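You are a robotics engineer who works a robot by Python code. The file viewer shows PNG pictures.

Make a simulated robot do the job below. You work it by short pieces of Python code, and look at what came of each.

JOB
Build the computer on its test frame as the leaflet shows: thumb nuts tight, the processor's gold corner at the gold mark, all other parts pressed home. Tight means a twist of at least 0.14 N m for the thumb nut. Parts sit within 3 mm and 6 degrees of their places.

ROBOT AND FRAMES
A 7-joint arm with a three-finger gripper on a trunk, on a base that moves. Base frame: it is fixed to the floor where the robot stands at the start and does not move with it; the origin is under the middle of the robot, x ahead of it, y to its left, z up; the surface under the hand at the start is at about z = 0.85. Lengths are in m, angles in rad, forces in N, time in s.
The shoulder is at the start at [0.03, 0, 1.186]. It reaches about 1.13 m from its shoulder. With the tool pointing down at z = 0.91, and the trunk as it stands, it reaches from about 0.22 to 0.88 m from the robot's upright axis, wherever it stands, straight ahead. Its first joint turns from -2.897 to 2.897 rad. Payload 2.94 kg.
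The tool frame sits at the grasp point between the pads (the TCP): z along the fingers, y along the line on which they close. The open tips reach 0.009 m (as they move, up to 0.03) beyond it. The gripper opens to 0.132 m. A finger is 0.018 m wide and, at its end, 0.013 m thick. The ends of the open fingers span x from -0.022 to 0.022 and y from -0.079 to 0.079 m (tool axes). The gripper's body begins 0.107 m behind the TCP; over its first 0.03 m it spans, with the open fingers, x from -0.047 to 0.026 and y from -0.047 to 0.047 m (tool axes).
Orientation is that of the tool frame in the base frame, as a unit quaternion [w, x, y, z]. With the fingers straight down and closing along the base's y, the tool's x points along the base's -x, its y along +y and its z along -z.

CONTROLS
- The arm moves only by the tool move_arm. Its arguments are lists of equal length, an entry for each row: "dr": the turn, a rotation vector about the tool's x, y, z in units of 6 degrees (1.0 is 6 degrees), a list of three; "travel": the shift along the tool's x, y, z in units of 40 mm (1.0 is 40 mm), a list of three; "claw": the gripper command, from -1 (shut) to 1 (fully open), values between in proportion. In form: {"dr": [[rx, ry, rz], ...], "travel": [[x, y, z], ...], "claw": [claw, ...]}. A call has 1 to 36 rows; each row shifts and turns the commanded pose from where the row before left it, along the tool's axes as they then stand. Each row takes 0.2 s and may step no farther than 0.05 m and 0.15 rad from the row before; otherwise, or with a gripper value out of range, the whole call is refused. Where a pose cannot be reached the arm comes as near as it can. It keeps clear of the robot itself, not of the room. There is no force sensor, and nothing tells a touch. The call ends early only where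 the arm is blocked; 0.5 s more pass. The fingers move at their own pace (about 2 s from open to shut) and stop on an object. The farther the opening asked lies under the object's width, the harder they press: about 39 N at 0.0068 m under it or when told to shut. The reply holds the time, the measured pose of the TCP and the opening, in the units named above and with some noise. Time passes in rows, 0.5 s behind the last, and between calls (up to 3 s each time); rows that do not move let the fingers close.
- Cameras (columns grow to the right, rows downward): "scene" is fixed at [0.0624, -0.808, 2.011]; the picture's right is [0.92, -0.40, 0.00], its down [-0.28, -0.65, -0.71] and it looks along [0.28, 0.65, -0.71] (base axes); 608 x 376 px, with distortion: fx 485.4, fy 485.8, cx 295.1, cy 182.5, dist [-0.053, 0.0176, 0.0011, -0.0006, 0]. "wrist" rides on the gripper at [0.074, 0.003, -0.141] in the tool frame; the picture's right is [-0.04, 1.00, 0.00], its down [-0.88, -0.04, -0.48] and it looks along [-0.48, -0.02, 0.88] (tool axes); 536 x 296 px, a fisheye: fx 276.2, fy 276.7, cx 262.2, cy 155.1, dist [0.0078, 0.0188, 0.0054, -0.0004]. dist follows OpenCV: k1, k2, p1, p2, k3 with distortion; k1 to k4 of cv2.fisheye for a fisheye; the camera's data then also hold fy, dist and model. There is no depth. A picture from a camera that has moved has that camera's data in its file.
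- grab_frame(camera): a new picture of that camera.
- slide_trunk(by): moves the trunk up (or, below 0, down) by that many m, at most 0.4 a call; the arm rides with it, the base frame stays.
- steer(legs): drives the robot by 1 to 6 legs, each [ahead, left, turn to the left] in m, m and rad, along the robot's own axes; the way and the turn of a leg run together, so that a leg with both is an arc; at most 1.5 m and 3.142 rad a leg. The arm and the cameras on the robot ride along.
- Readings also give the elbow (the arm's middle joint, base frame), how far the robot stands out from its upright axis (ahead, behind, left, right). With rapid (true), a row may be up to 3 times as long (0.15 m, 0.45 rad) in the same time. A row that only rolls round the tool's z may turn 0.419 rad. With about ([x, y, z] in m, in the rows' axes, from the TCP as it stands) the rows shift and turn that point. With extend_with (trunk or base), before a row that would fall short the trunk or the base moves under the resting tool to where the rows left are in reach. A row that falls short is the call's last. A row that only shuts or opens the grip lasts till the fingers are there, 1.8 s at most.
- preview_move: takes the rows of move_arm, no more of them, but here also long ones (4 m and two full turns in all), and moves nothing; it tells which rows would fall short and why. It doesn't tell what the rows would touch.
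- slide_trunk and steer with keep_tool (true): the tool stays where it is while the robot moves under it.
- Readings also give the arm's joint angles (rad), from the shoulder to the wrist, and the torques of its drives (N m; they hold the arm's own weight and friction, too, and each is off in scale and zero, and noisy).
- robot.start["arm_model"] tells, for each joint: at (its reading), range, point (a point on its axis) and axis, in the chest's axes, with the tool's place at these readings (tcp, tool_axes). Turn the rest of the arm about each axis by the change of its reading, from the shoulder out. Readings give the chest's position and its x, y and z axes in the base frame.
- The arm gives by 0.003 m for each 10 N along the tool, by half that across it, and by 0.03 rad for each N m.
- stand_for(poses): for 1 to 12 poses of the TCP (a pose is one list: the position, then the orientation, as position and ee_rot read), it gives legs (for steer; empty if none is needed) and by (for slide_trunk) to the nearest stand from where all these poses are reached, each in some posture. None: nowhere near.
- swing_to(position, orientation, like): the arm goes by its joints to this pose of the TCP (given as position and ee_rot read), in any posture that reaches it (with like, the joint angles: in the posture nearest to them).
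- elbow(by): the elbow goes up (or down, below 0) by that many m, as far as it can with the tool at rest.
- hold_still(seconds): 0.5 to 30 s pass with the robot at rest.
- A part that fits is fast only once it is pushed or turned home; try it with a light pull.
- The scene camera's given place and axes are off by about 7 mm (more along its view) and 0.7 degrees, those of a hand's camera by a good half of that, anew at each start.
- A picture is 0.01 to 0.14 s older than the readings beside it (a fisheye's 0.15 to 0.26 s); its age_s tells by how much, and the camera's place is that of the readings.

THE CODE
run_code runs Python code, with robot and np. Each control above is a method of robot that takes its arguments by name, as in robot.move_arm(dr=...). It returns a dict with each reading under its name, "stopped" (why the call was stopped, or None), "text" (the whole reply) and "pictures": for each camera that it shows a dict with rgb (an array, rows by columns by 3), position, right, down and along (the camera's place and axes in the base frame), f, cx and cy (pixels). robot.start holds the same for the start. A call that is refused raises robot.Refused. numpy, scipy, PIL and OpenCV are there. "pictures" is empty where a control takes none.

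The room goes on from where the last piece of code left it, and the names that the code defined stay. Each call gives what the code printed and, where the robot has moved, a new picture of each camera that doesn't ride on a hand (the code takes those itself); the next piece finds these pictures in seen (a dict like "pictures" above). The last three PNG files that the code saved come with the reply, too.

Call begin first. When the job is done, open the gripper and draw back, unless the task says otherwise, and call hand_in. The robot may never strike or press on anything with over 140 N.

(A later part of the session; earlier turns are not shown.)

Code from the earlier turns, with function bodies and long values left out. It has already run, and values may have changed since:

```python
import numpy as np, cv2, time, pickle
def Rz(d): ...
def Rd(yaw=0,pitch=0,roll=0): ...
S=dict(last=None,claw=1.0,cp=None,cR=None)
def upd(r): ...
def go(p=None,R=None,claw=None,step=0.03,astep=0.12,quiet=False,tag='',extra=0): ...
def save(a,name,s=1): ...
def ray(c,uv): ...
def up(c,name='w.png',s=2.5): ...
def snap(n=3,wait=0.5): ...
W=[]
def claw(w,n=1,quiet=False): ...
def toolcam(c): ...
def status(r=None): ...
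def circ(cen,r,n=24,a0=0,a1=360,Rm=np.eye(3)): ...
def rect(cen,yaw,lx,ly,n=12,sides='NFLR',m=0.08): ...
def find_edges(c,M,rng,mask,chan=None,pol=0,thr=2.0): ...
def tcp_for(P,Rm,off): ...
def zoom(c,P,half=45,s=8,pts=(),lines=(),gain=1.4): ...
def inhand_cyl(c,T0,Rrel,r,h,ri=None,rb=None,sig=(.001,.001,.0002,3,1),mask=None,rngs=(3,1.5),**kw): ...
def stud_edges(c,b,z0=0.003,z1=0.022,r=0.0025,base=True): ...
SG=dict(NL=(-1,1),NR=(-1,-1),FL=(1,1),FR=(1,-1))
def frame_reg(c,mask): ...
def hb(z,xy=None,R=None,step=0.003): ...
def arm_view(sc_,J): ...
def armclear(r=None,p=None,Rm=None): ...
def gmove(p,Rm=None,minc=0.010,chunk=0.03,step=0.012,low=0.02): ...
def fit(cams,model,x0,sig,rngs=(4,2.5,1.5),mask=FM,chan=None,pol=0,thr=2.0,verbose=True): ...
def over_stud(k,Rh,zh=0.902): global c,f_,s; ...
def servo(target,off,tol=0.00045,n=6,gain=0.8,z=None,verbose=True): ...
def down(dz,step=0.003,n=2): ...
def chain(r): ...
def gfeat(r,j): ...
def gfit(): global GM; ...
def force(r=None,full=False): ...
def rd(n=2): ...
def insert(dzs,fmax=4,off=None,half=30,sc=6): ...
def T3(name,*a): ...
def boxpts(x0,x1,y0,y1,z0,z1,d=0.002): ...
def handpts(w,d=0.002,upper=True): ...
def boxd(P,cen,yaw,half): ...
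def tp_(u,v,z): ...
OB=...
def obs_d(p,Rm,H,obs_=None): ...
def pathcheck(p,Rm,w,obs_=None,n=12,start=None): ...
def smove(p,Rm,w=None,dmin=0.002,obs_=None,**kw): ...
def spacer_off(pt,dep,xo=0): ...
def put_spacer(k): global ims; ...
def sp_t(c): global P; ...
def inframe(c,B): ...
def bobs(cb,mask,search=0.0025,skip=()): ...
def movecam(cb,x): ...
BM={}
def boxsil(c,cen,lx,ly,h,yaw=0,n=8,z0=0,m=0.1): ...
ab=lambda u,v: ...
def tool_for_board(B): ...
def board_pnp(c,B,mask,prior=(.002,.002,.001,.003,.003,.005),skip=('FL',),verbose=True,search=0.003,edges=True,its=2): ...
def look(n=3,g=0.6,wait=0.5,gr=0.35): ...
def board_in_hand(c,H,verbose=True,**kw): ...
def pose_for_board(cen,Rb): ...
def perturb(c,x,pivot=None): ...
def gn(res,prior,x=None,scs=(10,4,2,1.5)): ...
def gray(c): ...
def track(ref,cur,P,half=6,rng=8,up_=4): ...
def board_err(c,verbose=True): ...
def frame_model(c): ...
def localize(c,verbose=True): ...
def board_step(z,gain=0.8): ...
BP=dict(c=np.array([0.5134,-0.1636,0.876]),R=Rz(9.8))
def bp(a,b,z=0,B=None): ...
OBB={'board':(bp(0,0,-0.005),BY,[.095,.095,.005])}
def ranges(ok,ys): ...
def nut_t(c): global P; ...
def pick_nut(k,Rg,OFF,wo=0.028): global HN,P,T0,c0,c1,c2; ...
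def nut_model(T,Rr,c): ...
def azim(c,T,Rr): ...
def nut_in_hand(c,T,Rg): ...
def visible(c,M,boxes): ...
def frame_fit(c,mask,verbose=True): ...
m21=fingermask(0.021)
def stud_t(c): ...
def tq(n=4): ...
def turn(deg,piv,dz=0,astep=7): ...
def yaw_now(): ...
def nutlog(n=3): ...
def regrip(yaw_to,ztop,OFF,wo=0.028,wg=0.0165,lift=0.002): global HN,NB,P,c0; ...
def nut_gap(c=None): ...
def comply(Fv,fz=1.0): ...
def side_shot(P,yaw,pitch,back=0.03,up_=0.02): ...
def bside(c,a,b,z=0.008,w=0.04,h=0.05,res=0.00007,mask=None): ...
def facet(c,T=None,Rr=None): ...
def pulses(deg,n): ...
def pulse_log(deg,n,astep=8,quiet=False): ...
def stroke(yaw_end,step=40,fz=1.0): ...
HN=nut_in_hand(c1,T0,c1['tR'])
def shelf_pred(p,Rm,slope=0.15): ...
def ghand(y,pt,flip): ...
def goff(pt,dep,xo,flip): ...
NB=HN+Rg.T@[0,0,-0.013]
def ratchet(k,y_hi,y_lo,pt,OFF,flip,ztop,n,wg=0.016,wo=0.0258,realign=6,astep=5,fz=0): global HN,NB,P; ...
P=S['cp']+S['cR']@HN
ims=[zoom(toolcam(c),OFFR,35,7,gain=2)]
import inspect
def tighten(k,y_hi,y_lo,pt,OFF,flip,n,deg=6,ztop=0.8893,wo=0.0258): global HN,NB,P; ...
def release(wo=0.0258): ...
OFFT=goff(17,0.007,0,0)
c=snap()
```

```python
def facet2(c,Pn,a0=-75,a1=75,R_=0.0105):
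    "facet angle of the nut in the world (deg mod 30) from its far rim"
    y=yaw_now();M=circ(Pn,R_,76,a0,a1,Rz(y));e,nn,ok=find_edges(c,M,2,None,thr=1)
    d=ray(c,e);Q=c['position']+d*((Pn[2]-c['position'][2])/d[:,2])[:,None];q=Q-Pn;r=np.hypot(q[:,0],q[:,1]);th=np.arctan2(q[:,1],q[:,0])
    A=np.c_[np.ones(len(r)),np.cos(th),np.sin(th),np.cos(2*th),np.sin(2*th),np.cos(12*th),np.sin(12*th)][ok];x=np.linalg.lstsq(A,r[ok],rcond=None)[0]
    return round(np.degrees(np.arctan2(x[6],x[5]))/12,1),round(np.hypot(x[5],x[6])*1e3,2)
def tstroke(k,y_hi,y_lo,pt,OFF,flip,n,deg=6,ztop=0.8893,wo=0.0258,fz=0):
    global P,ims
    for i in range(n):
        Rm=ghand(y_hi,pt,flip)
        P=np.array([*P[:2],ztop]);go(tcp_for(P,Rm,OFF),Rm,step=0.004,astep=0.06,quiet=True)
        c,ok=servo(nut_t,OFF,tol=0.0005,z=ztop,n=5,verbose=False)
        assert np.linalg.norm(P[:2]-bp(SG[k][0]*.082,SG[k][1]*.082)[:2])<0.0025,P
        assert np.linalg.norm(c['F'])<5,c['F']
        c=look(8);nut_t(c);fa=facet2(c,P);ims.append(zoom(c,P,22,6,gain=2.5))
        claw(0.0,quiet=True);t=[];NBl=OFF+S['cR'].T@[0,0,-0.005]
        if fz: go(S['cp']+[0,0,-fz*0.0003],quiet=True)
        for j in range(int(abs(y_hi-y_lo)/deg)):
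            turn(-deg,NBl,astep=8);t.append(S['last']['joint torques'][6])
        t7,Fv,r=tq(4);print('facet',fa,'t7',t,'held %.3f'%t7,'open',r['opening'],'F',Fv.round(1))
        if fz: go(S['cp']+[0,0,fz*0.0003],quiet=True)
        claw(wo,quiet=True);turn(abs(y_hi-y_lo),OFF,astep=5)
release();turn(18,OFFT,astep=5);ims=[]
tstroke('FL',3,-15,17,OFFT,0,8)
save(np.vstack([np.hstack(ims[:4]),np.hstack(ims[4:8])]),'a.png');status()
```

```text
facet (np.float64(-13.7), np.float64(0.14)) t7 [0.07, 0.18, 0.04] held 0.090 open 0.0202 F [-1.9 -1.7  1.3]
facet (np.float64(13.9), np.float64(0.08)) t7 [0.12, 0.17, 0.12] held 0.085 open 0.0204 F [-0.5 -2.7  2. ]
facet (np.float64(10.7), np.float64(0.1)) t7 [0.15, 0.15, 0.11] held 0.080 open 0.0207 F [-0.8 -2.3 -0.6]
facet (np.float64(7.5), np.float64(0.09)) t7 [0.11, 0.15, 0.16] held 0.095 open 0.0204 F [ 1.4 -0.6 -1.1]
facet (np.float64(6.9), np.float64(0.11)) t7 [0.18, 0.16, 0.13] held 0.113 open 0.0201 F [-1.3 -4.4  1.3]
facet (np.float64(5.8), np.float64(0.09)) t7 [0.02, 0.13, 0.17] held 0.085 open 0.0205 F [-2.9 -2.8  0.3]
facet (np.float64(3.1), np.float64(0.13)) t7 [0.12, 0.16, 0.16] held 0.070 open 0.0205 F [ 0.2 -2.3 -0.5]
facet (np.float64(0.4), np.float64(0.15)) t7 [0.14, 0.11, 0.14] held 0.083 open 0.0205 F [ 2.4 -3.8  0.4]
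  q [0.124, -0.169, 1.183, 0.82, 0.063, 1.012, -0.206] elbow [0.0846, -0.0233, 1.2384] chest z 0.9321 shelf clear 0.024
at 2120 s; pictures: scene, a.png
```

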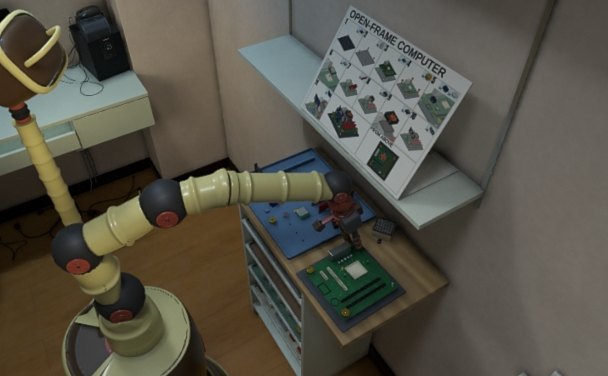

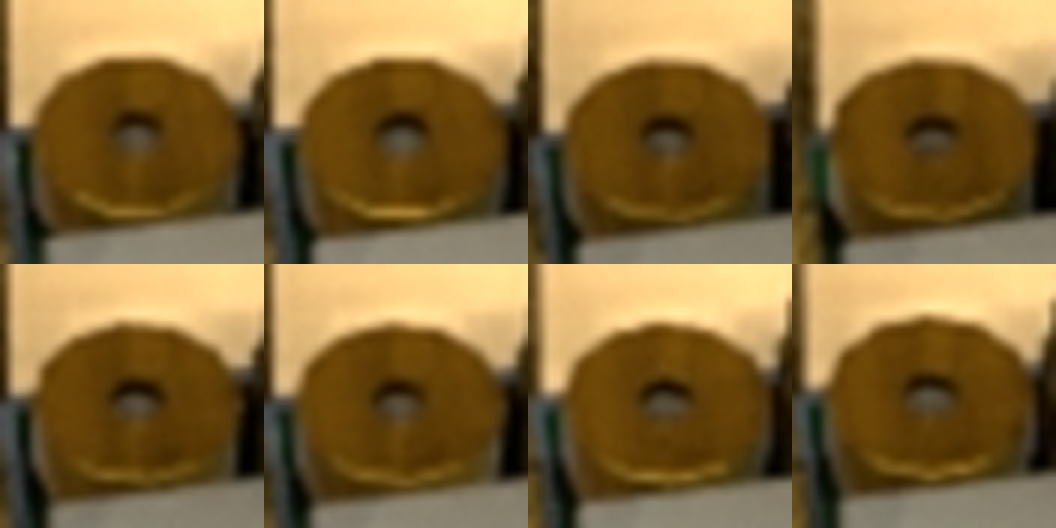

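```python
rows=[]
for i,c in enumerate(W):
    r=c.get('r')
    if r is None or 'joint torques' not in r: continue
    if r['joint torques'][6]>0.1 and r['opening']<0.023:
        tp,tR=c['tp'],c['tR'];tip=tp+tR[:,2]*0.029
        print(i,'t',round(r.get('time',0)),tip.round(4),'pitch %.0f'%np.degrees(np.arccos(-tR[2,2])),'open',r['opening'],'t7',r['joint torques'][6],'q7 %.2f'%r['joint angles'][6],force(r).round(0))
```

```text
296 t 1082 [ 0.4194 -0.097   0.8835] pitch 0 open 0.0206 t7 0.13 q7 -0.68 [-0. -2. -1.]
364 t 1279 [ 0.4191 -0.0965  0.8807] pitch 0 open 0.0206 t7 0.18 q7 -0.65 [-2. -1.  2.]
365 t 1280 [ 0.4188 -0.0974  0.8804] pitch 0 open 0.0206 t7 0.26 q7 -0.55 [-0. -2. -1.]
366 t 1281 [ 0.4185 -0.0969  0.8802] pitch 0 open 0.0206 t7 0.26 q7 -0.44 [-0. -2. -1.]
368 t 1284 [ 0.4188 -0.0962  0.8802] pitch 0 open 0.0207 t7 0.14 q7 -0.23 [-4. -1. -0.]
369 t 1285 [ 0.4181 -0.0964  0.8805] pitch 0 open 0.0207 t7 0.15 q7 -0.12 [-5. -1. -1.]
370 t 1286 [ 0.4181 -0.096   0.8802] pitch 0 open 0.0202 t7 0.29 q7 -0.02 [-5. -0.  2.]
372 t 1288 [ 0.4187 -0.0961  0.88  ] pitch 0 open 0.0205 t7 0.17 q7 0.19 [-2. -1.  0.]
373 t 1289 [ 0.4181 -0.0964  0.8794] pitch 0 open 0.0205 t7 0.15 q7 0.30 [-2. -1.  1.]
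374 t 1290 [ 0.4181 -0.0959  0.8803] pitch 0 open 0.02 t7 0.21 q7 0.40 [-5. -0. -1.]
375 t 1291 [ 0.4174 -0.0958  0.8805] pitch 0 open 0.02 t7 0.2 q7 0.51 [-5. -0.  2.]
376 t 1292 [ 0.4174 -0.0954  0.8803] pitch 0 open 0.0204 t7 0.18 q7 0.61 [-5. -1.  1.]
377 t 1293 [ 0.4179 -0.0954  0.8798] pitch 0 open 0.0204 t7 0.18 q7 0.72 [-5.  0.  1.]
440 t 1517 [ 0.4468 -0.2589  0.8775] pitch 0 open 0.02 t7 0.14 q7 -2.04 [-3. -2. -0.]
443 t 1520 [ 0.4463 -0.2587  0.878 ] pitch 0 open 0.0205 t7 0.12 q7 -1.74 [ 1. -3. -4.]
444 t 1521 [ 0.4466 -0.2574  0.8771] pitch 0 open 0.0205 t7 0.12 q7 -1.63 [ 4. -2. -5.]
445 t 1522 [ 0.4466 -0.2571  0.8777] pitch 0 open 0.0205 t7 0.18 q7 -1.53 [ 3. -4. -5.]
446 t 1523 [ 0.4464 -0.2575  0.8775] pitch 0 open 0.0197 t7 0.24 q7 -1.43 [ 4. -5. -6.]
447 t 1524 [ 0.4454 -0.2573  0.8767] pitch 0 open 0.0197 t7 0.3 q7 -1.32 [ 3. -4. -4.]
448 t 1525 [ 0.4452 -0.2577  0.8768] pitch 0 open 0.0197 t7 0.22 q7 -1.21 [ 3. -4. -7.]
449 t 1526 [ 0.4451 -0.2571  0.876 ] pitch 0 open 0.0197 t7 0.16 q7 -1.10 [ 2. -4. -7.]
516 t 1986 [ 0.5815 -0.0695  0.8827] pitch 17 open 0.0205 t7 0.11 q7 -0.07 [ 1. -2.  2.]
517 t 1986 [ 0.5819 -0.0695  0.8827] pitch 17 open 0.0205 t7 0.11 q7 0.07 [ 1. -4.  2.]
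518 t 1988 [ 0.5812 -0.0694  0.8824] pitch 17 open 0.0205 t7 0.14 q7 0.21 [ 3. -4.  2.]
527 t 1998 [ 0.5806 -0.0689  0.884 ] pitch 17 open 0.0204 t7 0.15 q7 -0.06 [-0. -1.  2.]
528 t 1999 [ 0.5813 -0.0686  0.8834] pitch 17 open 0.0204 t7 0.11 q7 0.08 [ 1. -1.  2.]
529 t 2000 [ 0.5812 -0.0695  0.8834] pitch 17 open 0.0204 t7 0.11 q7 0.21 [ 1. -2.  3.]
536 t 2010 [ 0.5812 -0.069   0.8836] pitch 17 open 0.0206 t7 0.15 q7 0.21 [-1. -1. -1.]
539 t 2015 [ 0.5797 -0.0699  0.883 ] pitch 17 open 0.0208 t7 0.14 q7 -0.21 [ 0. -1.  0.]
542 t 2018 [ 0.5812 -0.0699  0.8825] pitch 17 open 0.0203 t7 0.11 q7 0.07 [ 3. -1. -1.]
552 t 2030 [ 0.5817 -0.0689  0.8833] pitch 17 open 0.0202 t7 0.12 q7 -0.07 [-1. -1. -1.]
554 t 2032 [ 0.5801 -0.0696  0.8837] pitch 17 open 0.0202 t7 0.14 q7 0.20 [-2. -0. -1.]
at 2120 s; pictures: none, as the robot has not moved
```

```python
print(OBB['board'],OBB['b_io'])
Pn=np.array([*P[:2],0.8893])
for pt in (14,16,18):
  for dep in (0.008,0.009,0.010):
    for xo in (0,0.002):
        O_=goff(pt,dep,xo,0);out=[]
        for y in range(-25,11,5):
            Rm=ghand(y,pt,0);p=tcp_for(Pn,Rm,O_)
            d,kk=min(obs_d(p,Rm,handpts(w),OBB) for w in(0.0203,0.0258))
            out.append('%d:%.1f%s/%.0f'%(y,d*1e3,kk[-2:],armclear(None,p,Rm)*1e3))
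        print(pt,dep,xo,' '.join(out))
```

```text
(array([ 0.5134, -0.1636,  0.871 ]), 9.8, [0.095, 0.095, 0.005]) (array([ 0.5211, -0.0777,  0.8928]), 9.8, [0.0338, 0.01155, 0.01675])
14 0.008 0 -25:-0.2io/4 -20:1.1io/6 -15:2.8io/8 -10:2.4rd/9 -5:1.7rd/10 0:0.6rd/11 5:-0.5io/12 10:-2.9io/11
14 0.008 0.002 -25:1.4io/2 -20:3.0io/4 -15:2.8rd/6 -10:2.4rd/8 -5:1.7rd/9 0:0.9rd/9 5:-0.5io/10 10:-1.2io/10
14 0.009 0 -25:-0.1io/5 -20:1.0io/7 -15:2.0rd/8 -10:1.6rd/10 -5:1.0rd/11 0:0.0rd/12 5:-0.5rd/12 10:-2.9io/12
14 0.009 0.002 -25:1.5io/3 -20:2.1rd/5 -15:2.0rd/7 -10:1.6rd/8 -5:1.0rd/9 0:0.0rd/10 5:-0.5io/10 10:-1.7io/10
14 0.01 0 -25:-0.0io/5 -20:0.6io/7 -15:1.1rd/9 -10:0.8rd/10 -5:0.4rd/12 0:-0.3rd/12 5:-1.3rd/13 10:-2.9io/13
14 0.01 0.002 -25:1.0io/4 -20:1.3rd/6 -15:1.1rd/7 -10:0.8rd/9 -5:0.4rd/10 0:-0.3rd/10 5:-1.0rd/11 10:-1.8io/11
16 0.008 0 -25:-0.9io/12 -20:0.5io/14 -15:1.8io/16 -10:1.9rd/18 -5:1.2rd/20 0:0.3rd/21 5:-0.5io/21 10:-2.9io/21
16 0.008 0.002 -25:0.7io/10 -20:2.2io/13 -15:2.4rd/15 -10:1.9rd/16 -5:1.2rd/18 0:0.3rd/19 5:-0.5io/19 10:-1.9io/19
16 0.009 0 -25:-0.7io/12 -20:0.1io/15 -15:1.5io/17 -10:1.2rd/19 -5:0.6rd/20 0:-0.1rd/21 5:-1.2rd/21 10:-2.9io/21
16 0.009 0.002 -25:0.8io/11 -20:1.7io/13 -15:1.6rd/15 -10:1.2rd/17 -5:0.6rd/18 0:-0.1rd/19 5:-0.6rd/20 10:-2.6io/19
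16 0.01 0 -25:-0.6io/13 -20:0.1io/15 -15:0.7rd/17 -10:0.6rd/19 -5:0.1rd/21 0:-0.5rd/21 5:-1.5rd/22 10:-2.9io/22
16 0.01 0.002 -25:0.2io/11 -20:1.0rd/14 -15:0.7rd/16 -10:0.6rd/17 -5:0.1rd/19 0:-0.5rd/20 5:-1.5rd/20 10:-2.6io/20
18 0.008 0 -25:-1.5io/20 -20:0.0io/23 -15:1.0io/25 -10:1.6rd/28 -5:0.9rd/29 0:-0.0rd/30 5:-0.9rd/31 10:-2.9io/31
18 0.008 0.002 -25:0.1io/18 -20:1.3io/21 -15:2.0rd/24 -10:1.6rd/26 -5:0.9rd/27 0:-0.0rd/28 5:-0.5io/29 10:-2.6io/29
18 0.009 0 -25:-1.4io/20 -20:-0.5io/23 -15:0.9io/26 -10:0.8rd/28 -5:0.3rd/30 0:-0.4rd/31 5:-1.3rd/31 10:-2.9io/31
18 0.009 0.002 -25:0.2io/19 -20:0.7io/22 -15:1.3rd/24 -10:0.8rd/26 -5:0.3rd/28 0:-0.4rd/29 5:-1.2rd/29 10:-2.9io/29
18 0.01 0 -25:-1.3io/21 -20:-0.6io/24 -15:0.4rd/26 -10:0.3rd/28 -5:-0.2rd/30 0:-0.7rd/31 5:-1.5rd/31 10:-2.9io/31
18 0.01 0.002 -25:-0.5io/19 -20:0.7rd/22 -15:0.4rd/25 -10:0.3rd/27 -5:-0.2rd/28 0:-0.7rd/29 5:-1.5rd/30 10:-2.9io/29
at 2120 s; pictures: none, as the robot has not moved
```

```python
OFFT=goff(15,0.009,0.001,0)
Rm=ghand(-4,15,0);gmove(tcp_for(Pn+[0,0,0.002],Rm,OFFT),Rm,step=0.004,low=0.0,minc=0.008);look()
ims=[]
tstroke('FL',-1,-19,15,OFFT,0,4)
save(np.hstack(ims[:4]),'a.png');status()
```

```text
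gmove min clear 0.013   q [0.108, -0.131, 1.152, 0.803, 0.014, 1.051, -0.037] elbow [0.0913, -0.0176, 1.2362] chest z 0.9322 shelf clear 0.013
facet (np.float64(-1.9), np.float64(0.09)) t7 [0.21, 0.14, 0.13] held 0.090 open 0.0204 F [-5.6 -0.9  2.7]
facet (np.float64(-7.4), np.float64(0.08)) t7 [0.14, 0.1, 0.09] held 0.072 open 0.0204 F [-5.4 -1.1 -0.1]
facet (np.float64(-7.5), np.float64(0.14)) t7 [0.18, 0.16, 0.06] held 0.077 open 0.0205 F [-4.2 -3.3 -0.8]
facet (np.float64(-7.6), np.float64(0.09)) t7 [0.13, 0.08, 0.21] held 0.075 open 0.0204 F [-2.  -1.7  2.8]
  q [0.113, -0.127, 1.145, 0.813, 0.03, 1.044, -0.103] elbow [0.0906, -0.0198, 1.241] chest z 0.9332 shelf clear 0.015
at 2164 s; pictures: scene, a.png
```

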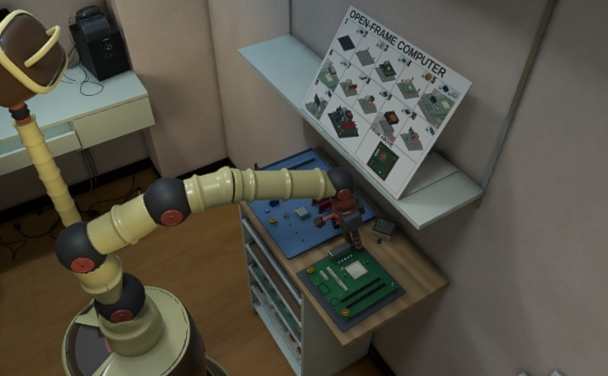

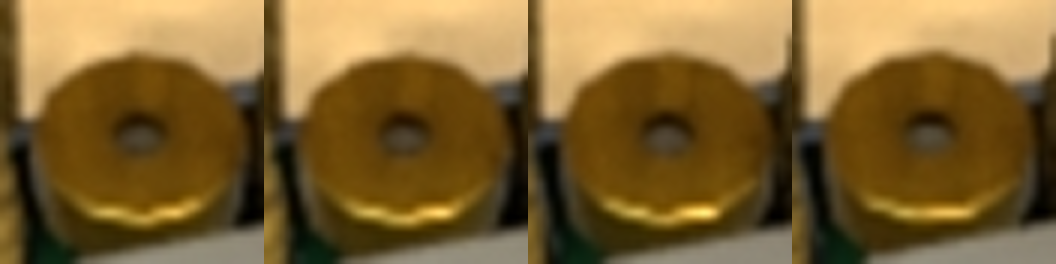

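```python
ims=[]
OFFT=goff(16,0.008,0.002,0)
Rm=ghand(0,16,0);gmove(tcp_for(Pn+[0,0,0.002],Rm,OFFT),Rm,step=0.004,low=0.0,minc=0.008);look()
tstroke('FL',3,-24,16,OFFT,0,3,deg=3)
OFFT=goff(16,0.008,0.0,0)
tstroke('FL',3,-18,16,OFFT,0,3,deg=3)
save(np.hstack(ims[:6]),'a.png');status()
```

```text
gmove min clear 0.018   q [0.119, -0.143, 1.152, 0.82, 0.04, 1.026, -0.131] elbow [0.0864, -0.0206, 1.238] chest z 0.9333 shelf clear 0.018
facet (np.float64(-9.7), np.float64(0.1)) t7 [-0.1, -0.02, 0.11, 0.15, 0.22, 0.19, 0.22, 0.11, 0.16] held 0.035 open 0.0207 F [-2.6 -2.   0.2]
facet (np.float64(8.2), np.float64(0.07)) t7 [-0.05, 0.12, 0.15, 0.15, 0.15, 0.19, 0.23, 0.2, 0.19] held 0.072 open 0.0201 F [-8.  -0.3  4.3]
facet (np.float64(-1.8), np.float64(0.09)) t7 [0.13, 0.12, 0.14, 0.12, 0.22, 0.19, 0.15, 0.11, 0.17] held 0.098 open 0.0201 F [-9.3  0.1  0.7]
facet (np.float64(-2.8), np.float64(0.17)) t7 [0.04, 0.12, 0.17, 0.14, 0.05, 0.06, 0.02] held 0.095 open 0.0205 F [ 3.  -2.9 -1.2]
facet (np.float64(-8.9), np.float64(0.13)) t7 [0.09, 0.12, 0.18, 0.19, 0.17, 0.13, 0.23] held 0.075 open 0.0205 F [-1.2 -3.9 -0.1]
facet (np.float64(-8.7), np.float64(0.14)) t7 [0.14, 0.14, 0.16, 0.13, 0.13, 0.11, 0.15] held 0.095 open 0.0203 F [ 0.4 -2.2  0.7]
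  q [0.122, -0.143, 1.152, 0.829, 0.054, 1.028, -0.192] elbow [0.0888, -0.0232, 1.2414] chest z 0.9335 shelf clear 0.020
at 2251 s; pictures: scene, a.png
```

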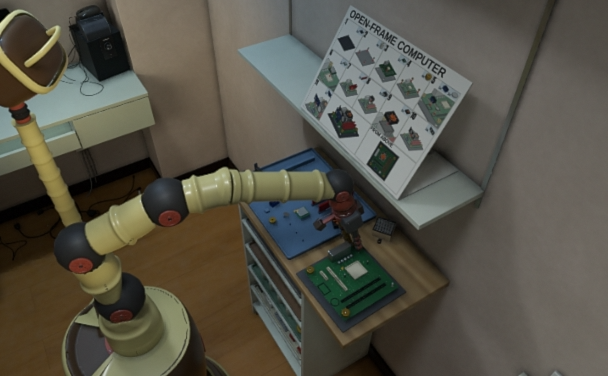

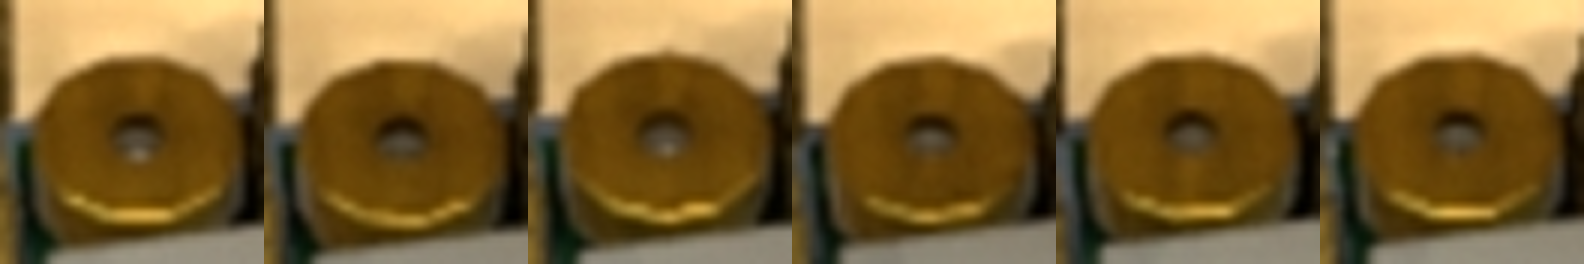

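```python
ims=[]
OFFT=goff(16,0.008,0.002,0)
upd(robot.elbow(by=-0.04));look()
tstroke('FL',3,-24,16,OFFT,0,6,deg=3)
save(np.hstack(ims[:6]),'a.png');status()
```

```text
facet (np.float64(-14.2), np.float64(0.06)) t7 [0.16, 0.17, 0.23, 0.17, 0.14, 0.18, 0.16, 0.14, 0.05] held 0.040 open 0.0205 F [-9.  -0.3  1.1]
facet (np.float64(8.8), np.float64(0.12)) t7 [0.17, 0.21, 0.15, 0.18, 0.12, 0.18, 0.01, 0.16, 0.11] held 0.133 open 0.0207 F [-8.8 -0.9  1.3]
facet (np.float64(4.1), np.float64(0.09)) t7 [0.0, 0.09, 0.19, 0.16, 0.13, 0.23, 0.16, 0.14, 0.14] held 0.088 open 0.0204 F [-6.  -0.4 -1.5]
facet (np.float64(-0.4), np.float64(0.09)) t7 [-0.13, -0.06, 0.04, 0.07, 0.06, 0.2, 0.18, 0.22, 0.1] held 0.098 open 0.0204 F [-2.1 -1.8 -1.2]
facet (np.float64(-1.0), np.float64(0.11)) t7 [0.06, 0.07, 0.09, 0.13, 0.23, 0.2, 0.23, -0.05, 0.07] held 0.070 open 0.0205 F [-3.3  0.9 -0.3]
facet (np.float64(-6.6), np.float64(0.15)) t7 [0.06, 0.14, 0.07, 0.01, 0.11, 0.2, 0.26, 0.2, -0.03] held -0.008 open 0.0204 F [-0.2 -2.1 -7.8]
  q [0.126, -0.202, 1.374, 0.571, 0.054, 1.122, -0.195] elbow [0.0884, -0.0222, 1.203] chest z 0.9324 shelf clear 0.019
at 2335 s; pictures: scene, a.png
```

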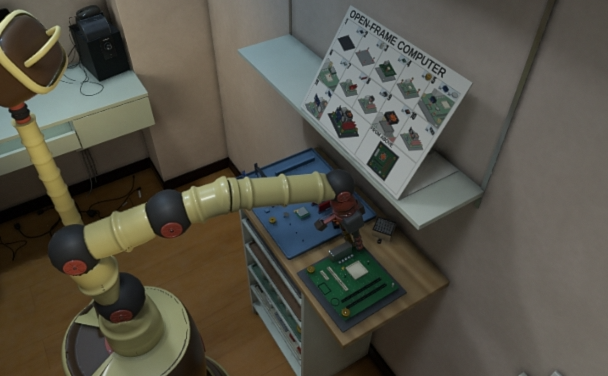

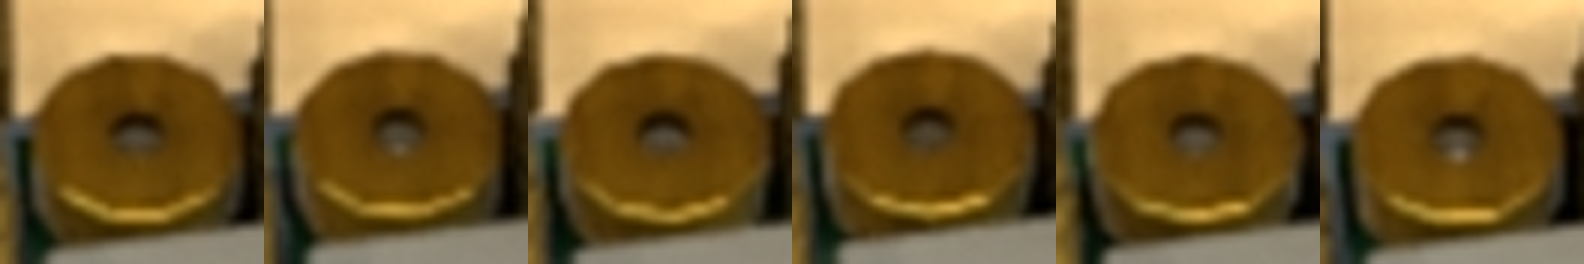

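```python
print(OB.keys())
go(S['cp']-S['cR'][:,2]*0.012+[0,0,0.004],step=0.004,quiet=True);status()
gmove(S['cp']+[-0.015,0,0.012],step=0.006,minc=0.006);c=look()
Rm=Rd(0,25);gmove(S['cp']+[-0.02,-0.005,0.025],Rm,minc=0.008);c=look();up(c,'a.png')
```

```text
dict_keys(['floor', 'rimF', 'rimR', 'ram2', 'ram1', 'fan', 'cooler', 'wall', 'rimN', 'peg0', 'peg1', 'peg2', 'coin', 'cpu', 'ped', 'hs', 'n1'])
  q [0.126, -0.209, 1.353, 0.574, 0.052, 1.148, -0.192] elbow [0.0834, -0.0231, 1.2071] chest z 0.9323 shelf clear 0.012
gmove min clear 0.024   q [0.129, -0.271, 1.368, 0.611, 0.054, 1.152, -0.197] elbow [0.0682, -0.0201, 1.2129] chest z 0.9315 shelf clear 0.024
gmove min clear 0.046   q [0.145, -0.494, 1.464, 0.756, 0.072, 0.984, -0.171] elbow [0.0099, -0.0133, 1.2314] chest z 0.9409 shelf clear 0.084
at 2342 s; pictures: scene, a.png
```

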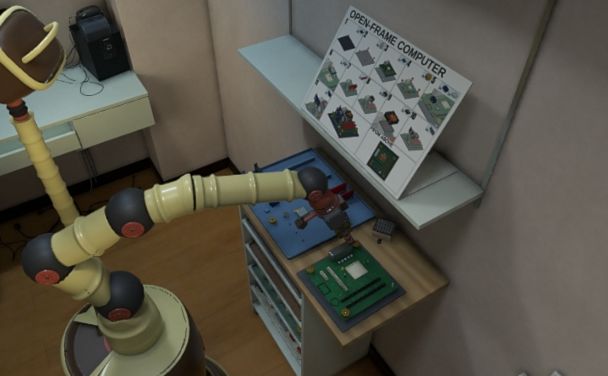

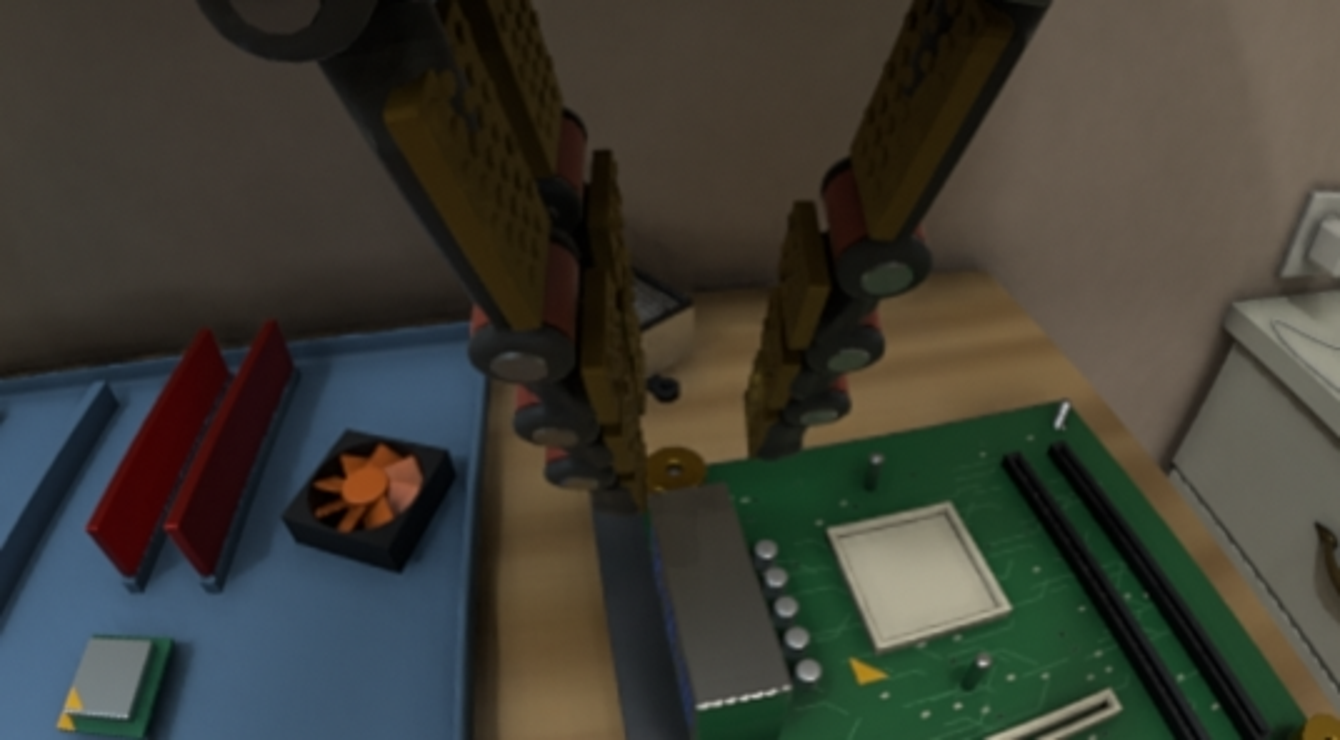

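```python
OBB['nutFL']=(np.array([*Pn[:2],0.8827]),0,[0.0105,0.0105,0.0067])
gmove([0.46,-0.03,0.975],Rd(0,22),chunk=0.1,step=0.03)
Rg=Rd(5,20);OFF=spacer_off(20,0.0052)+[0,0.0005,0]
pick_nut('n1',Rg,OFF,wo=0.027)
NB=HN+Rg.T@[0,0,-0.013]
```

```text
gmove min clear 0.145   q [0.065, -0.744, 1.497, 0.974, 0.024, 1.023, -0.07] elbow [-0.0574, -0.0031, 1.2489] chest z 0.9496 shelf clear 0.145
gmove min clear 0.187   q [-0.326, -0.874, 1.499, 1.161, -0.099, 1.012, 0.281] elbow [-0.0995, -0.0022, 1.2499] chest z 0.9496 shelf clear 0.187
fingers 9.0 mm from rimN; gmove min clear 0.191   q [-0.326, -0.874, 1.545, 1.206, -0.108, 0.925, 0.291] elbow [-0.0921, 0.0004, 1.2405] chest z 0.9496 shelf clear 0.191
  servo d [ 0.21 -0.69 -2.72]
  servo d [-0.38 -0.38 -0.46]
  servo d [-0.25  0.02 -4.63]
  servo d [ 0.02 -0.59 -1.11]
  servo d [-0.01  0.42 -0.65]
[-0.0006  0.0009  0.0247] [-0.0336 -0.1105 -0.2381]
claw 0.0165 t=2354 p [0.3887 0.1372 0.8902] open 0.0209  err mm [-0.3 -0.3 -0. ] deg [-0.05  0.04  0.02] 
[-0.2657 -0.2281  0.141 ] 0.0209
nut in hand [-0.0008  0.0007  0.0247]
nut in hand [-0.0007  0.0005  0.0247]
nut in hand [-0.0007  0.0005  0.0247]
at 2356 s; pictures: scene, a.png
```

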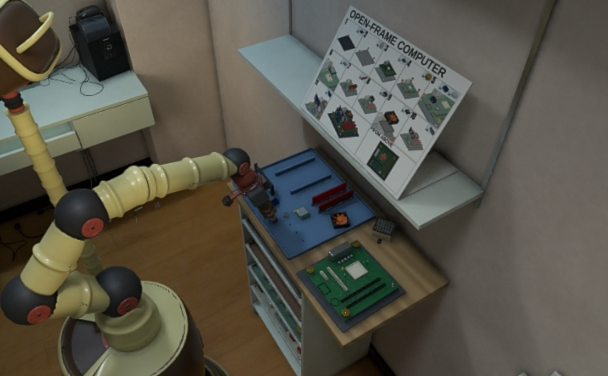

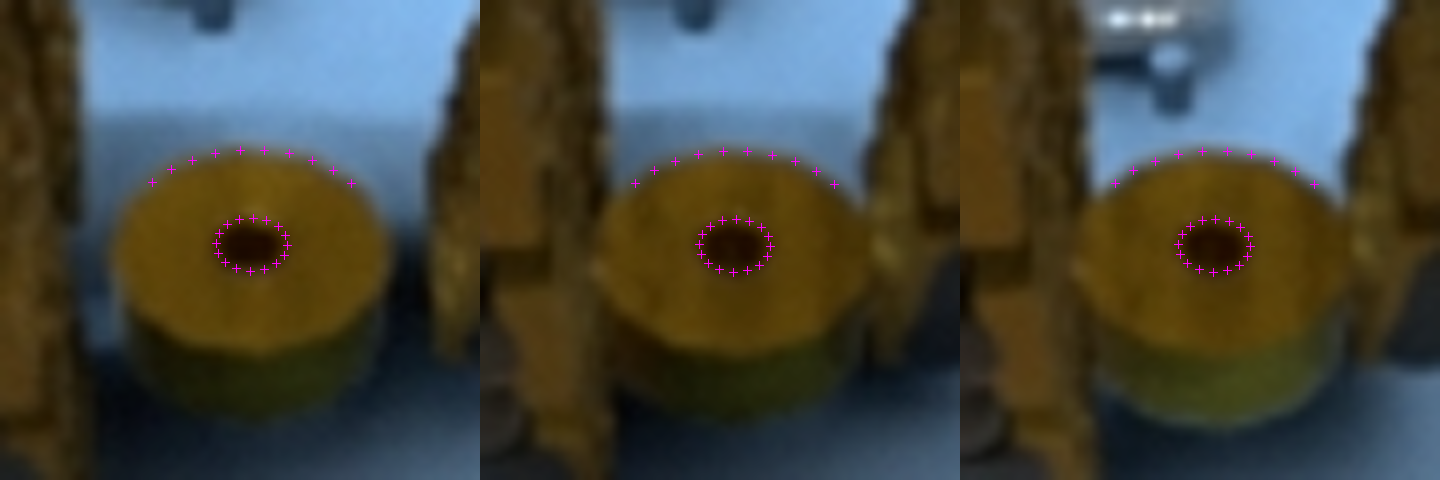

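```python
k='FR';a,b=SG[k];St=bp(a*.082,b*.082);print(St)
for y in range(-45,16,5):
    Rm=Rd(y,20);p=tcp_for(np.array([*St[:2],0.8793]),Rm,NB)
    print(y,obs_d(p,Rm,handpts(0.0209),OBB),obs_d(p,Rm,handpts(0.0258),OBB),round(armclear(None,p,Rm),3))
gmove(S['cp']+[0,0,0.07],chunk=0.1,step=0.03)
Rm=Rd(-20,20)
gmove([0.50,-0.20,0.965],Rm,chunk=0.15,step=0.03)
upd(robot.elbow(by=-0.1));look()
gmove(tcp_for(np.array([*St[:2],0.900]),Rm,NB),Rm,chunk=0.03);c=look();up(c,'a.png')
```

```text
[ 0.6082 -0.2304  0.876 ]
-45 (np.float64(0.0047067451788539464), 'board') (np.float64(0.004450678939689759), 'board') 0.002
-40 (np.float64(0.0047067451788539464), 'board') (np.float64(0.004450678939689759), 'board') 0.006
-35 (np.float64(0.0047067451788539464), 'board') (np.float64(0.004450678939689759), 'board') 0.01
-30 (np.float64(0.0047067451788539464), 'board') (np.float64(0.004450678939689759), 'board') 0.014
-25 (np.float64(0.003735673283297982), 'b_ram2') (np.float64(0.004450678939689759), 'board') 0.018
-20 (np.float64(0.0017962144619072294), 'b_ram2') (np.float64(0.004083554064799501), 'b_ram2') 0.021
-15 (np.float64(5.17704278040626e-05), 'b_ram2') (np.float64(0.002154131564794053), 'b_ram2') 0.024
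-10 (np.float64(-0.00029325482114600336), 'b_ram2') (np.float64(0.0006193726032422001), 'b_ram2') 0.027
-5 (np.float64(-0.0002932548211461144), 'b_ram2') (np.float64(-0.0005493210603101908), 'b_ram2') 0.028
0 (np.float64(-0.00029325482114600336), 'b_ram2') (np.float64(-0.0005493210603101908), 'b_ram2') 0.03
5 (np.float64(-0.0002932548211461144), 'b_ram2') (np.float64(-0.0005493210603101908), 'b_ram2') 0.03
10 (np.float64(-0.00029325482114600336), 'b_ram2') (np.float64(-0.0005493210603101908), 'b_ram2') 0.03
15 (np.float64(-0.00029325482114600336), 'b_ram2') (np.float64(-0.0005493210603101908), 'b_ram2') 0.029
gmove min clear 0.186   q [-0.323, -0.84, 1.436, 1.189, -0.094, 1.016, 0.274] elbow [-0.0966, -0.0026, 1.2733] chest z 0.9622 shelf clear 0.186
gmove min clear 0.104   q [0.326, -0.384, 1.265, 0.887, -0.003, 1.025, 0.019] elbow [0.0185, -0.0375, 1.2583] chest z 0.9399 shelf clear 0.104
gmove min clear 0.011   q [0.319, -0.054, 1.356, 0.346, -0.009, 1.143, 0.037] elbow [0.1142, -0.0683, 1.1886] chest z 0.9432 shelf clear 0.011
at 2369 s; pictures: scene, a.png
```

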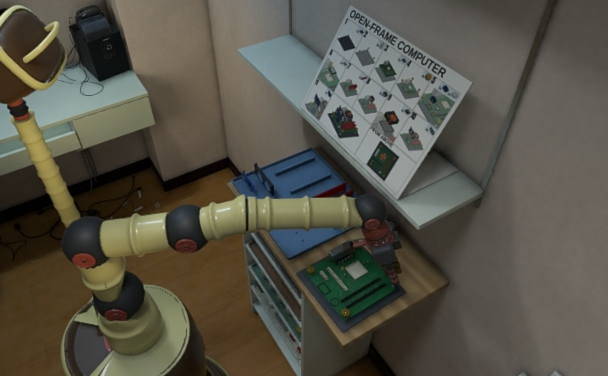

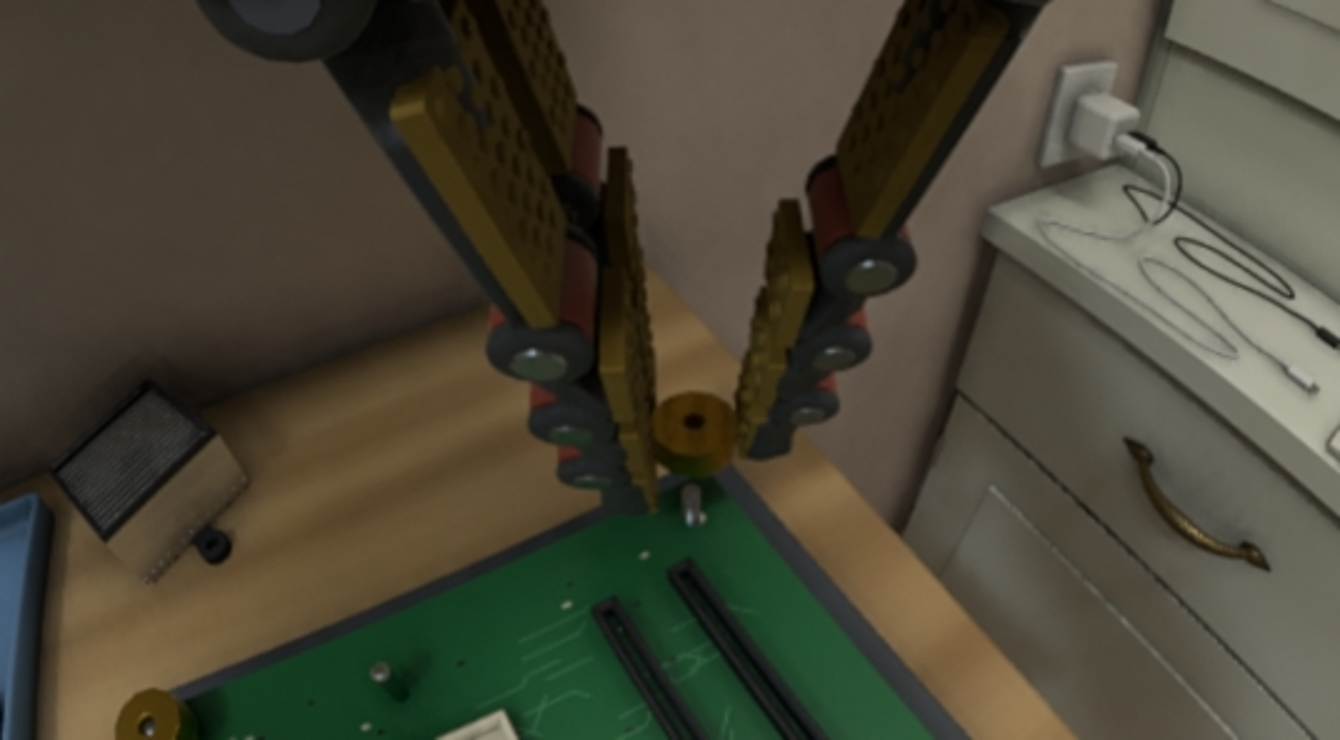

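```python
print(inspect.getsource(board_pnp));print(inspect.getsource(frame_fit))
c,ok=servo(stud_t,NB,tol=0.0005,z=0.897,n=4)
T=stud_t(c);print(T,St)
pts=np.array([[*T[:2],z] for z in (0.876,0.888)]);pts2=np.array([[*St[:2],z] for z in (0.876,0.888)])
save(np.hstack([zoom(c,T+[0,0,0.015],30,8,pts=pts,gain=2),zoom(c,T+[0,0,0.015],30,8,pts=pts2,gain=2)]),'a.png');status()
```

```text
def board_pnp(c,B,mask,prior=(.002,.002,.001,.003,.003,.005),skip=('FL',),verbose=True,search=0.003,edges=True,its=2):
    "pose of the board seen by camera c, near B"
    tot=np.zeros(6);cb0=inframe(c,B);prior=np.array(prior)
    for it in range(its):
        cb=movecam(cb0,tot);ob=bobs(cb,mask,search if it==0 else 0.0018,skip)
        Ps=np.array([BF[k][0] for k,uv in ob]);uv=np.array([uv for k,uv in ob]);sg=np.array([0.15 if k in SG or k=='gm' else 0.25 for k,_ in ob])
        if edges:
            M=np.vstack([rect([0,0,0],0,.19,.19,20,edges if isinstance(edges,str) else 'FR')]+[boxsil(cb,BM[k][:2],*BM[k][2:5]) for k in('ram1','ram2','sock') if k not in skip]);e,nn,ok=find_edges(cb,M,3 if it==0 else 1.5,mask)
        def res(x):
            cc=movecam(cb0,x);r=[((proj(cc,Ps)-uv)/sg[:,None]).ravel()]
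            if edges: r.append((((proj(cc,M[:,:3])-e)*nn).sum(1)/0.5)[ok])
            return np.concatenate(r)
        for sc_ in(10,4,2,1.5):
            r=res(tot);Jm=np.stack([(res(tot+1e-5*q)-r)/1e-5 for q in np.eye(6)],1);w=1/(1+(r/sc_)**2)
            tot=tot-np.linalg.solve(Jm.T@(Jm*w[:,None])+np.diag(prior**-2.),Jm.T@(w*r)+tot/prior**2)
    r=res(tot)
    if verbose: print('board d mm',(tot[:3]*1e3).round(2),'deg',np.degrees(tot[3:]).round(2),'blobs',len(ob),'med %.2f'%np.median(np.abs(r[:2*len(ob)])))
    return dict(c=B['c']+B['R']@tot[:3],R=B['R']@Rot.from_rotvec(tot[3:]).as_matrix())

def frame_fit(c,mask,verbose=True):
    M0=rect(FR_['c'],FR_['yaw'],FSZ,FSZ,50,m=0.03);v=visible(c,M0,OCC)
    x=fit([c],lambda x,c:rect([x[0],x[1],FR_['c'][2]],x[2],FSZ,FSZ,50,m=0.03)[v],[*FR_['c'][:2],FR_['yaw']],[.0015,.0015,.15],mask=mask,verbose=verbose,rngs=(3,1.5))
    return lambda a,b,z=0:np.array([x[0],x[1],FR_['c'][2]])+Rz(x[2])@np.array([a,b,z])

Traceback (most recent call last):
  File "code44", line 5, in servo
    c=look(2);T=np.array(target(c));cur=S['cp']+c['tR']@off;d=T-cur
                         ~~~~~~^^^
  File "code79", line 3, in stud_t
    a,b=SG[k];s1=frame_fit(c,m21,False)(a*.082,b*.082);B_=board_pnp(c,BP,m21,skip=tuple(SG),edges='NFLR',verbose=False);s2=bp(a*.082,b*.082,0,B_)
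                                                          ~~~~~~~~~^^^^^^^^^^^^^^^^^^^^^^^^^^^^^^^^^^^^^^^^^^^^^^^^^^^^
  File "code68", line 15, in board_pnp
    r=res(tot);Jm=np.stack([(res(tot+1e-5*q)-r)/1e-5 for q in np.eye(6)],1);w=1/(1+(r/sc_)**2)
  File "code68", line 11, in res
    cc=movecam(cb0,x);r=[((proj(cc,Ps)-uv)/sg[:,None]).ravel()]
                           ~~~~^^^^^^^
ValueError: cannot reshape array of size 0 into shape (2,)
at 2370 s; pictures: scene
```

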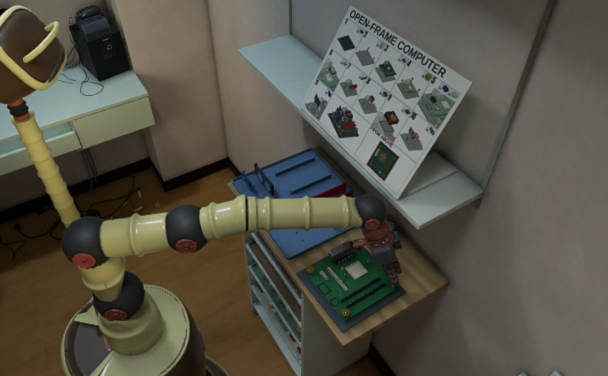

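```python
print(BM)
c=look(6)
cb=inframe(c,BP)
M=np.vstack([rect([0,0,0],0,.19,.19,40,'FR')]+[boxsil(cb,BM[q][:2],*BM[q][2:5]) for q in('ram1','ram2')]+[circ(np.array([.082,-.082,z]),0.002,8) for z in(0,0.012)])
save(zoom(cb,np.array([.07,-.075,0.012]),55,8,pts=M[:,:3],gain=2),'a.png')
```

```text
{'outline': array([-0.0003,  0.0002,  0.1906,  0.1898]), 'sock': array([0.0318, 0.0138, 0.0433, 0.0472, 0.0046]), 'pcie': array([-0.0321,  0.0199,  0.0039,  0.0909,  0.0061]), 'pci1': array([-0.0564,  0.0485,  0.0042,  0.0335,  0.0065]), 'ram1': array([ 0.0005, -0.045 ,  0.1362,  0.0073,  0.0047]), 'ram2': array([-0.0002, -0.068 ,  0.135 ,  0.0074,  0.0046]), 'hs': array([-0.0818,  0.0152,  0.023 ,  0.0347,  0.0021]), 'io': array([0.0222, 0.0833, 0.0676, 0.0231, 0.0335])}
at 2370 s; pictures: scene, a.png
```

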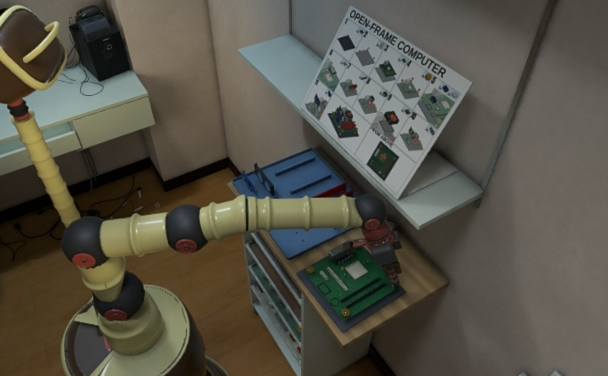

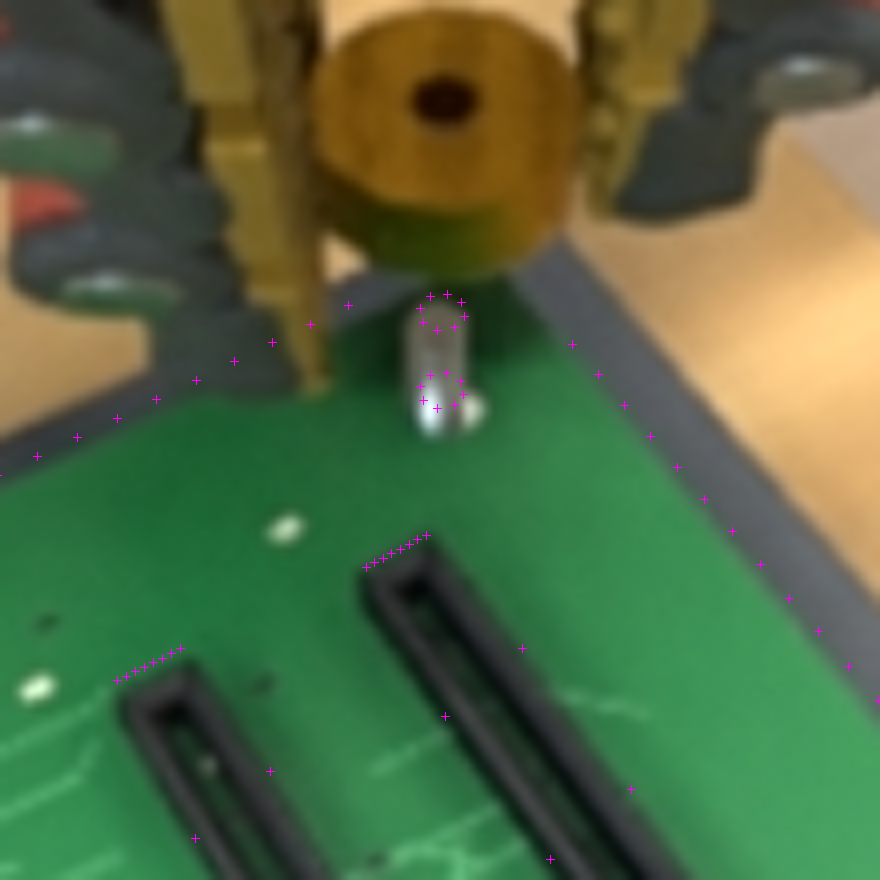

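```python
def bloc(c,mask,boxes=('ram1','ram2','sock'),edges='FR',B=None,sig=(.0015,.0015,.0005,.2),verbose=False,extra=None):
    "local board pose from edges only"
    B=B or BP;cb=inframe(c,B)
    M0=np.vstack([rect([0,0,0],0,.19,.19,40,edges,m=0.02)]+[boxsil(cb,BM[q][:2],*BM[q][2:5],n=14) for q in boxes]+([extra] if extra is not None else []))
    def model(x,c_): 
        R_=Rz(x[3]);return np.c_[M0[:,:3]@R_.T+x[:3],M0[:,3:]@R_.T]
    x=fit([cb],model,[0,0,0,0],sig,rngs=(3,2,1.5),mask=mask,verbose=verbose)
    return dict(c=B['c']+B['R']@x[:3],R=B['R']@Rz(x[3]))
def stud_t2(c):
    a,b=SG[k];B_=bloc(c,m21);s2=bp(a*.082,b*.082,0,B_);s1=frame_fit(c,m21,False)(a*.082,b*.082)
    print('   frame-board',((s1-s2)[:2]*1e3).round(1),'dz',round((s2[2]-0.876)*1e3,1),end='');S['B']=B_;return s2*0.7+s1*0.3
c,ok=servo(stud_t2,NB,tol=0.0005,z=0.8915,n=5)
c=look(6);T=stud_t2(c);print(T,St);cb=inframe(c,S['B'])
save(zoom(cb,np.array([.07,-.075,0.012]),55,8,pts=M[:,:3],gain=2),'a.png');status()
```

```text
frame-board [-0.4  0.9] dz -1.2  servo d [ -0.41   0.47 -11.1 ]
   frame-board [-0.4  1.1] dz -1.4  servo d [ 0.05  0.36 -2.39]
   frame-board [-0.6  0.9] dz -1.2  servo d [-0.32  0.21 -0.32]
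   frame-board [-0.7  1. ] dz -1.3[ 0.6078 -0.231   0.8694] [ 0.6082 -0.2304  0.876 ]
  q [0.319, -0.054, 1.368, 0.354, -0.009, 1.124, 0.038] elbow [0.1147, -0.0686, 1.1838] chest z 0.9432 shelf clear 0.015
at 2373 s; pictures: scene, a.png
```

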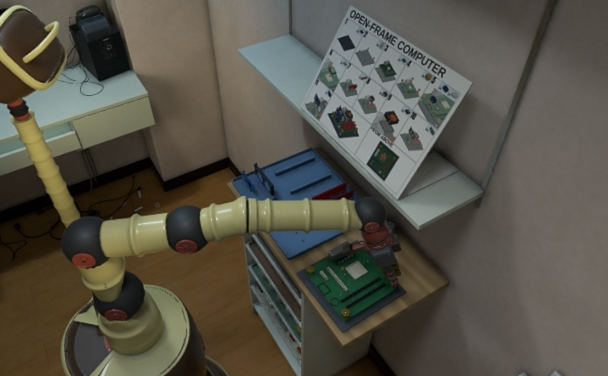

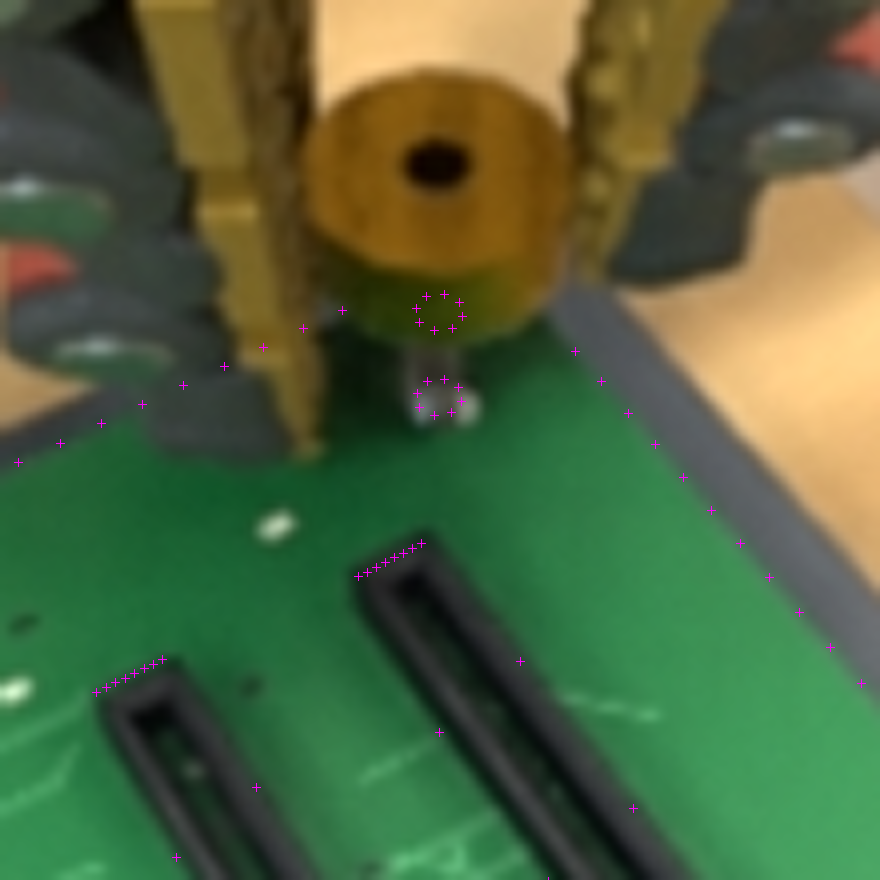

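```python
cur=S['cp']+S['cR']@NB;tg=T+[-0.0003,0.0003,0];go(S['cp']+[tg[0]-cur[0],tg[1]-cur[1],0],quiet=True);look()
ims=[];insert([0.002,0.002,0.002,0.002,0.002,0.0012,0.001,0.001],fmax=4,off=NB)
save(np.vstack([np.hstack((ims+[0*ims[0]]*8)[:4]),np.hstack((ims+[0*ims[0]]*8)[4:8])]),'a.png');status()
```

```text
err [-1.1 -0.2  0.3] F [ 0.1  0.1 -0.4] t7 -0.03 open 0.0209 z 0.8904
  err [ 0.  -0.2 -0. ] F [ 0.1  0.1 -0. ] t7 0.01 open 0.0209 z 0.8881
  err [ 0.8  0.7 -0.8] F [ 1.5 -0.5 -0.4] t7 -0.01 open 0.0209 z 0.8853
  err [ 0.2  0.5 -0.3] F [ 2.8 -1.  -0.5] t7 0.07 open 0.0209 z 0.8838
  err [ 0.1 -0.4 -0.9] F [ 0.2 -0.   0.1] t7 -0.03 open 0.0209 z 0.8813
  err [-0.1 -0.2 -0.9] F [ 3.3 -1.4  0. ] t7 -0.05 open 0.0209 z 0.8801
  err [-0.  -0.5  0.1] F [-0.3 -0.1 -0.1] t7 0.02 open 0.0209 z 0.88
  err [ 0.  -0.5  0.5] F [-1.3  0.7  0.8] t7 0.03 open 0.0209 z 0.8795
  q [0.318, -0.056, 1.382, 0.363, -0.01, 1.101, 0.038] elbow [0.1114, -0.0673, 1.1793] chest z 0.9432 shelf clear 0.021
at 2383 s; pictures: scene, a.png
```

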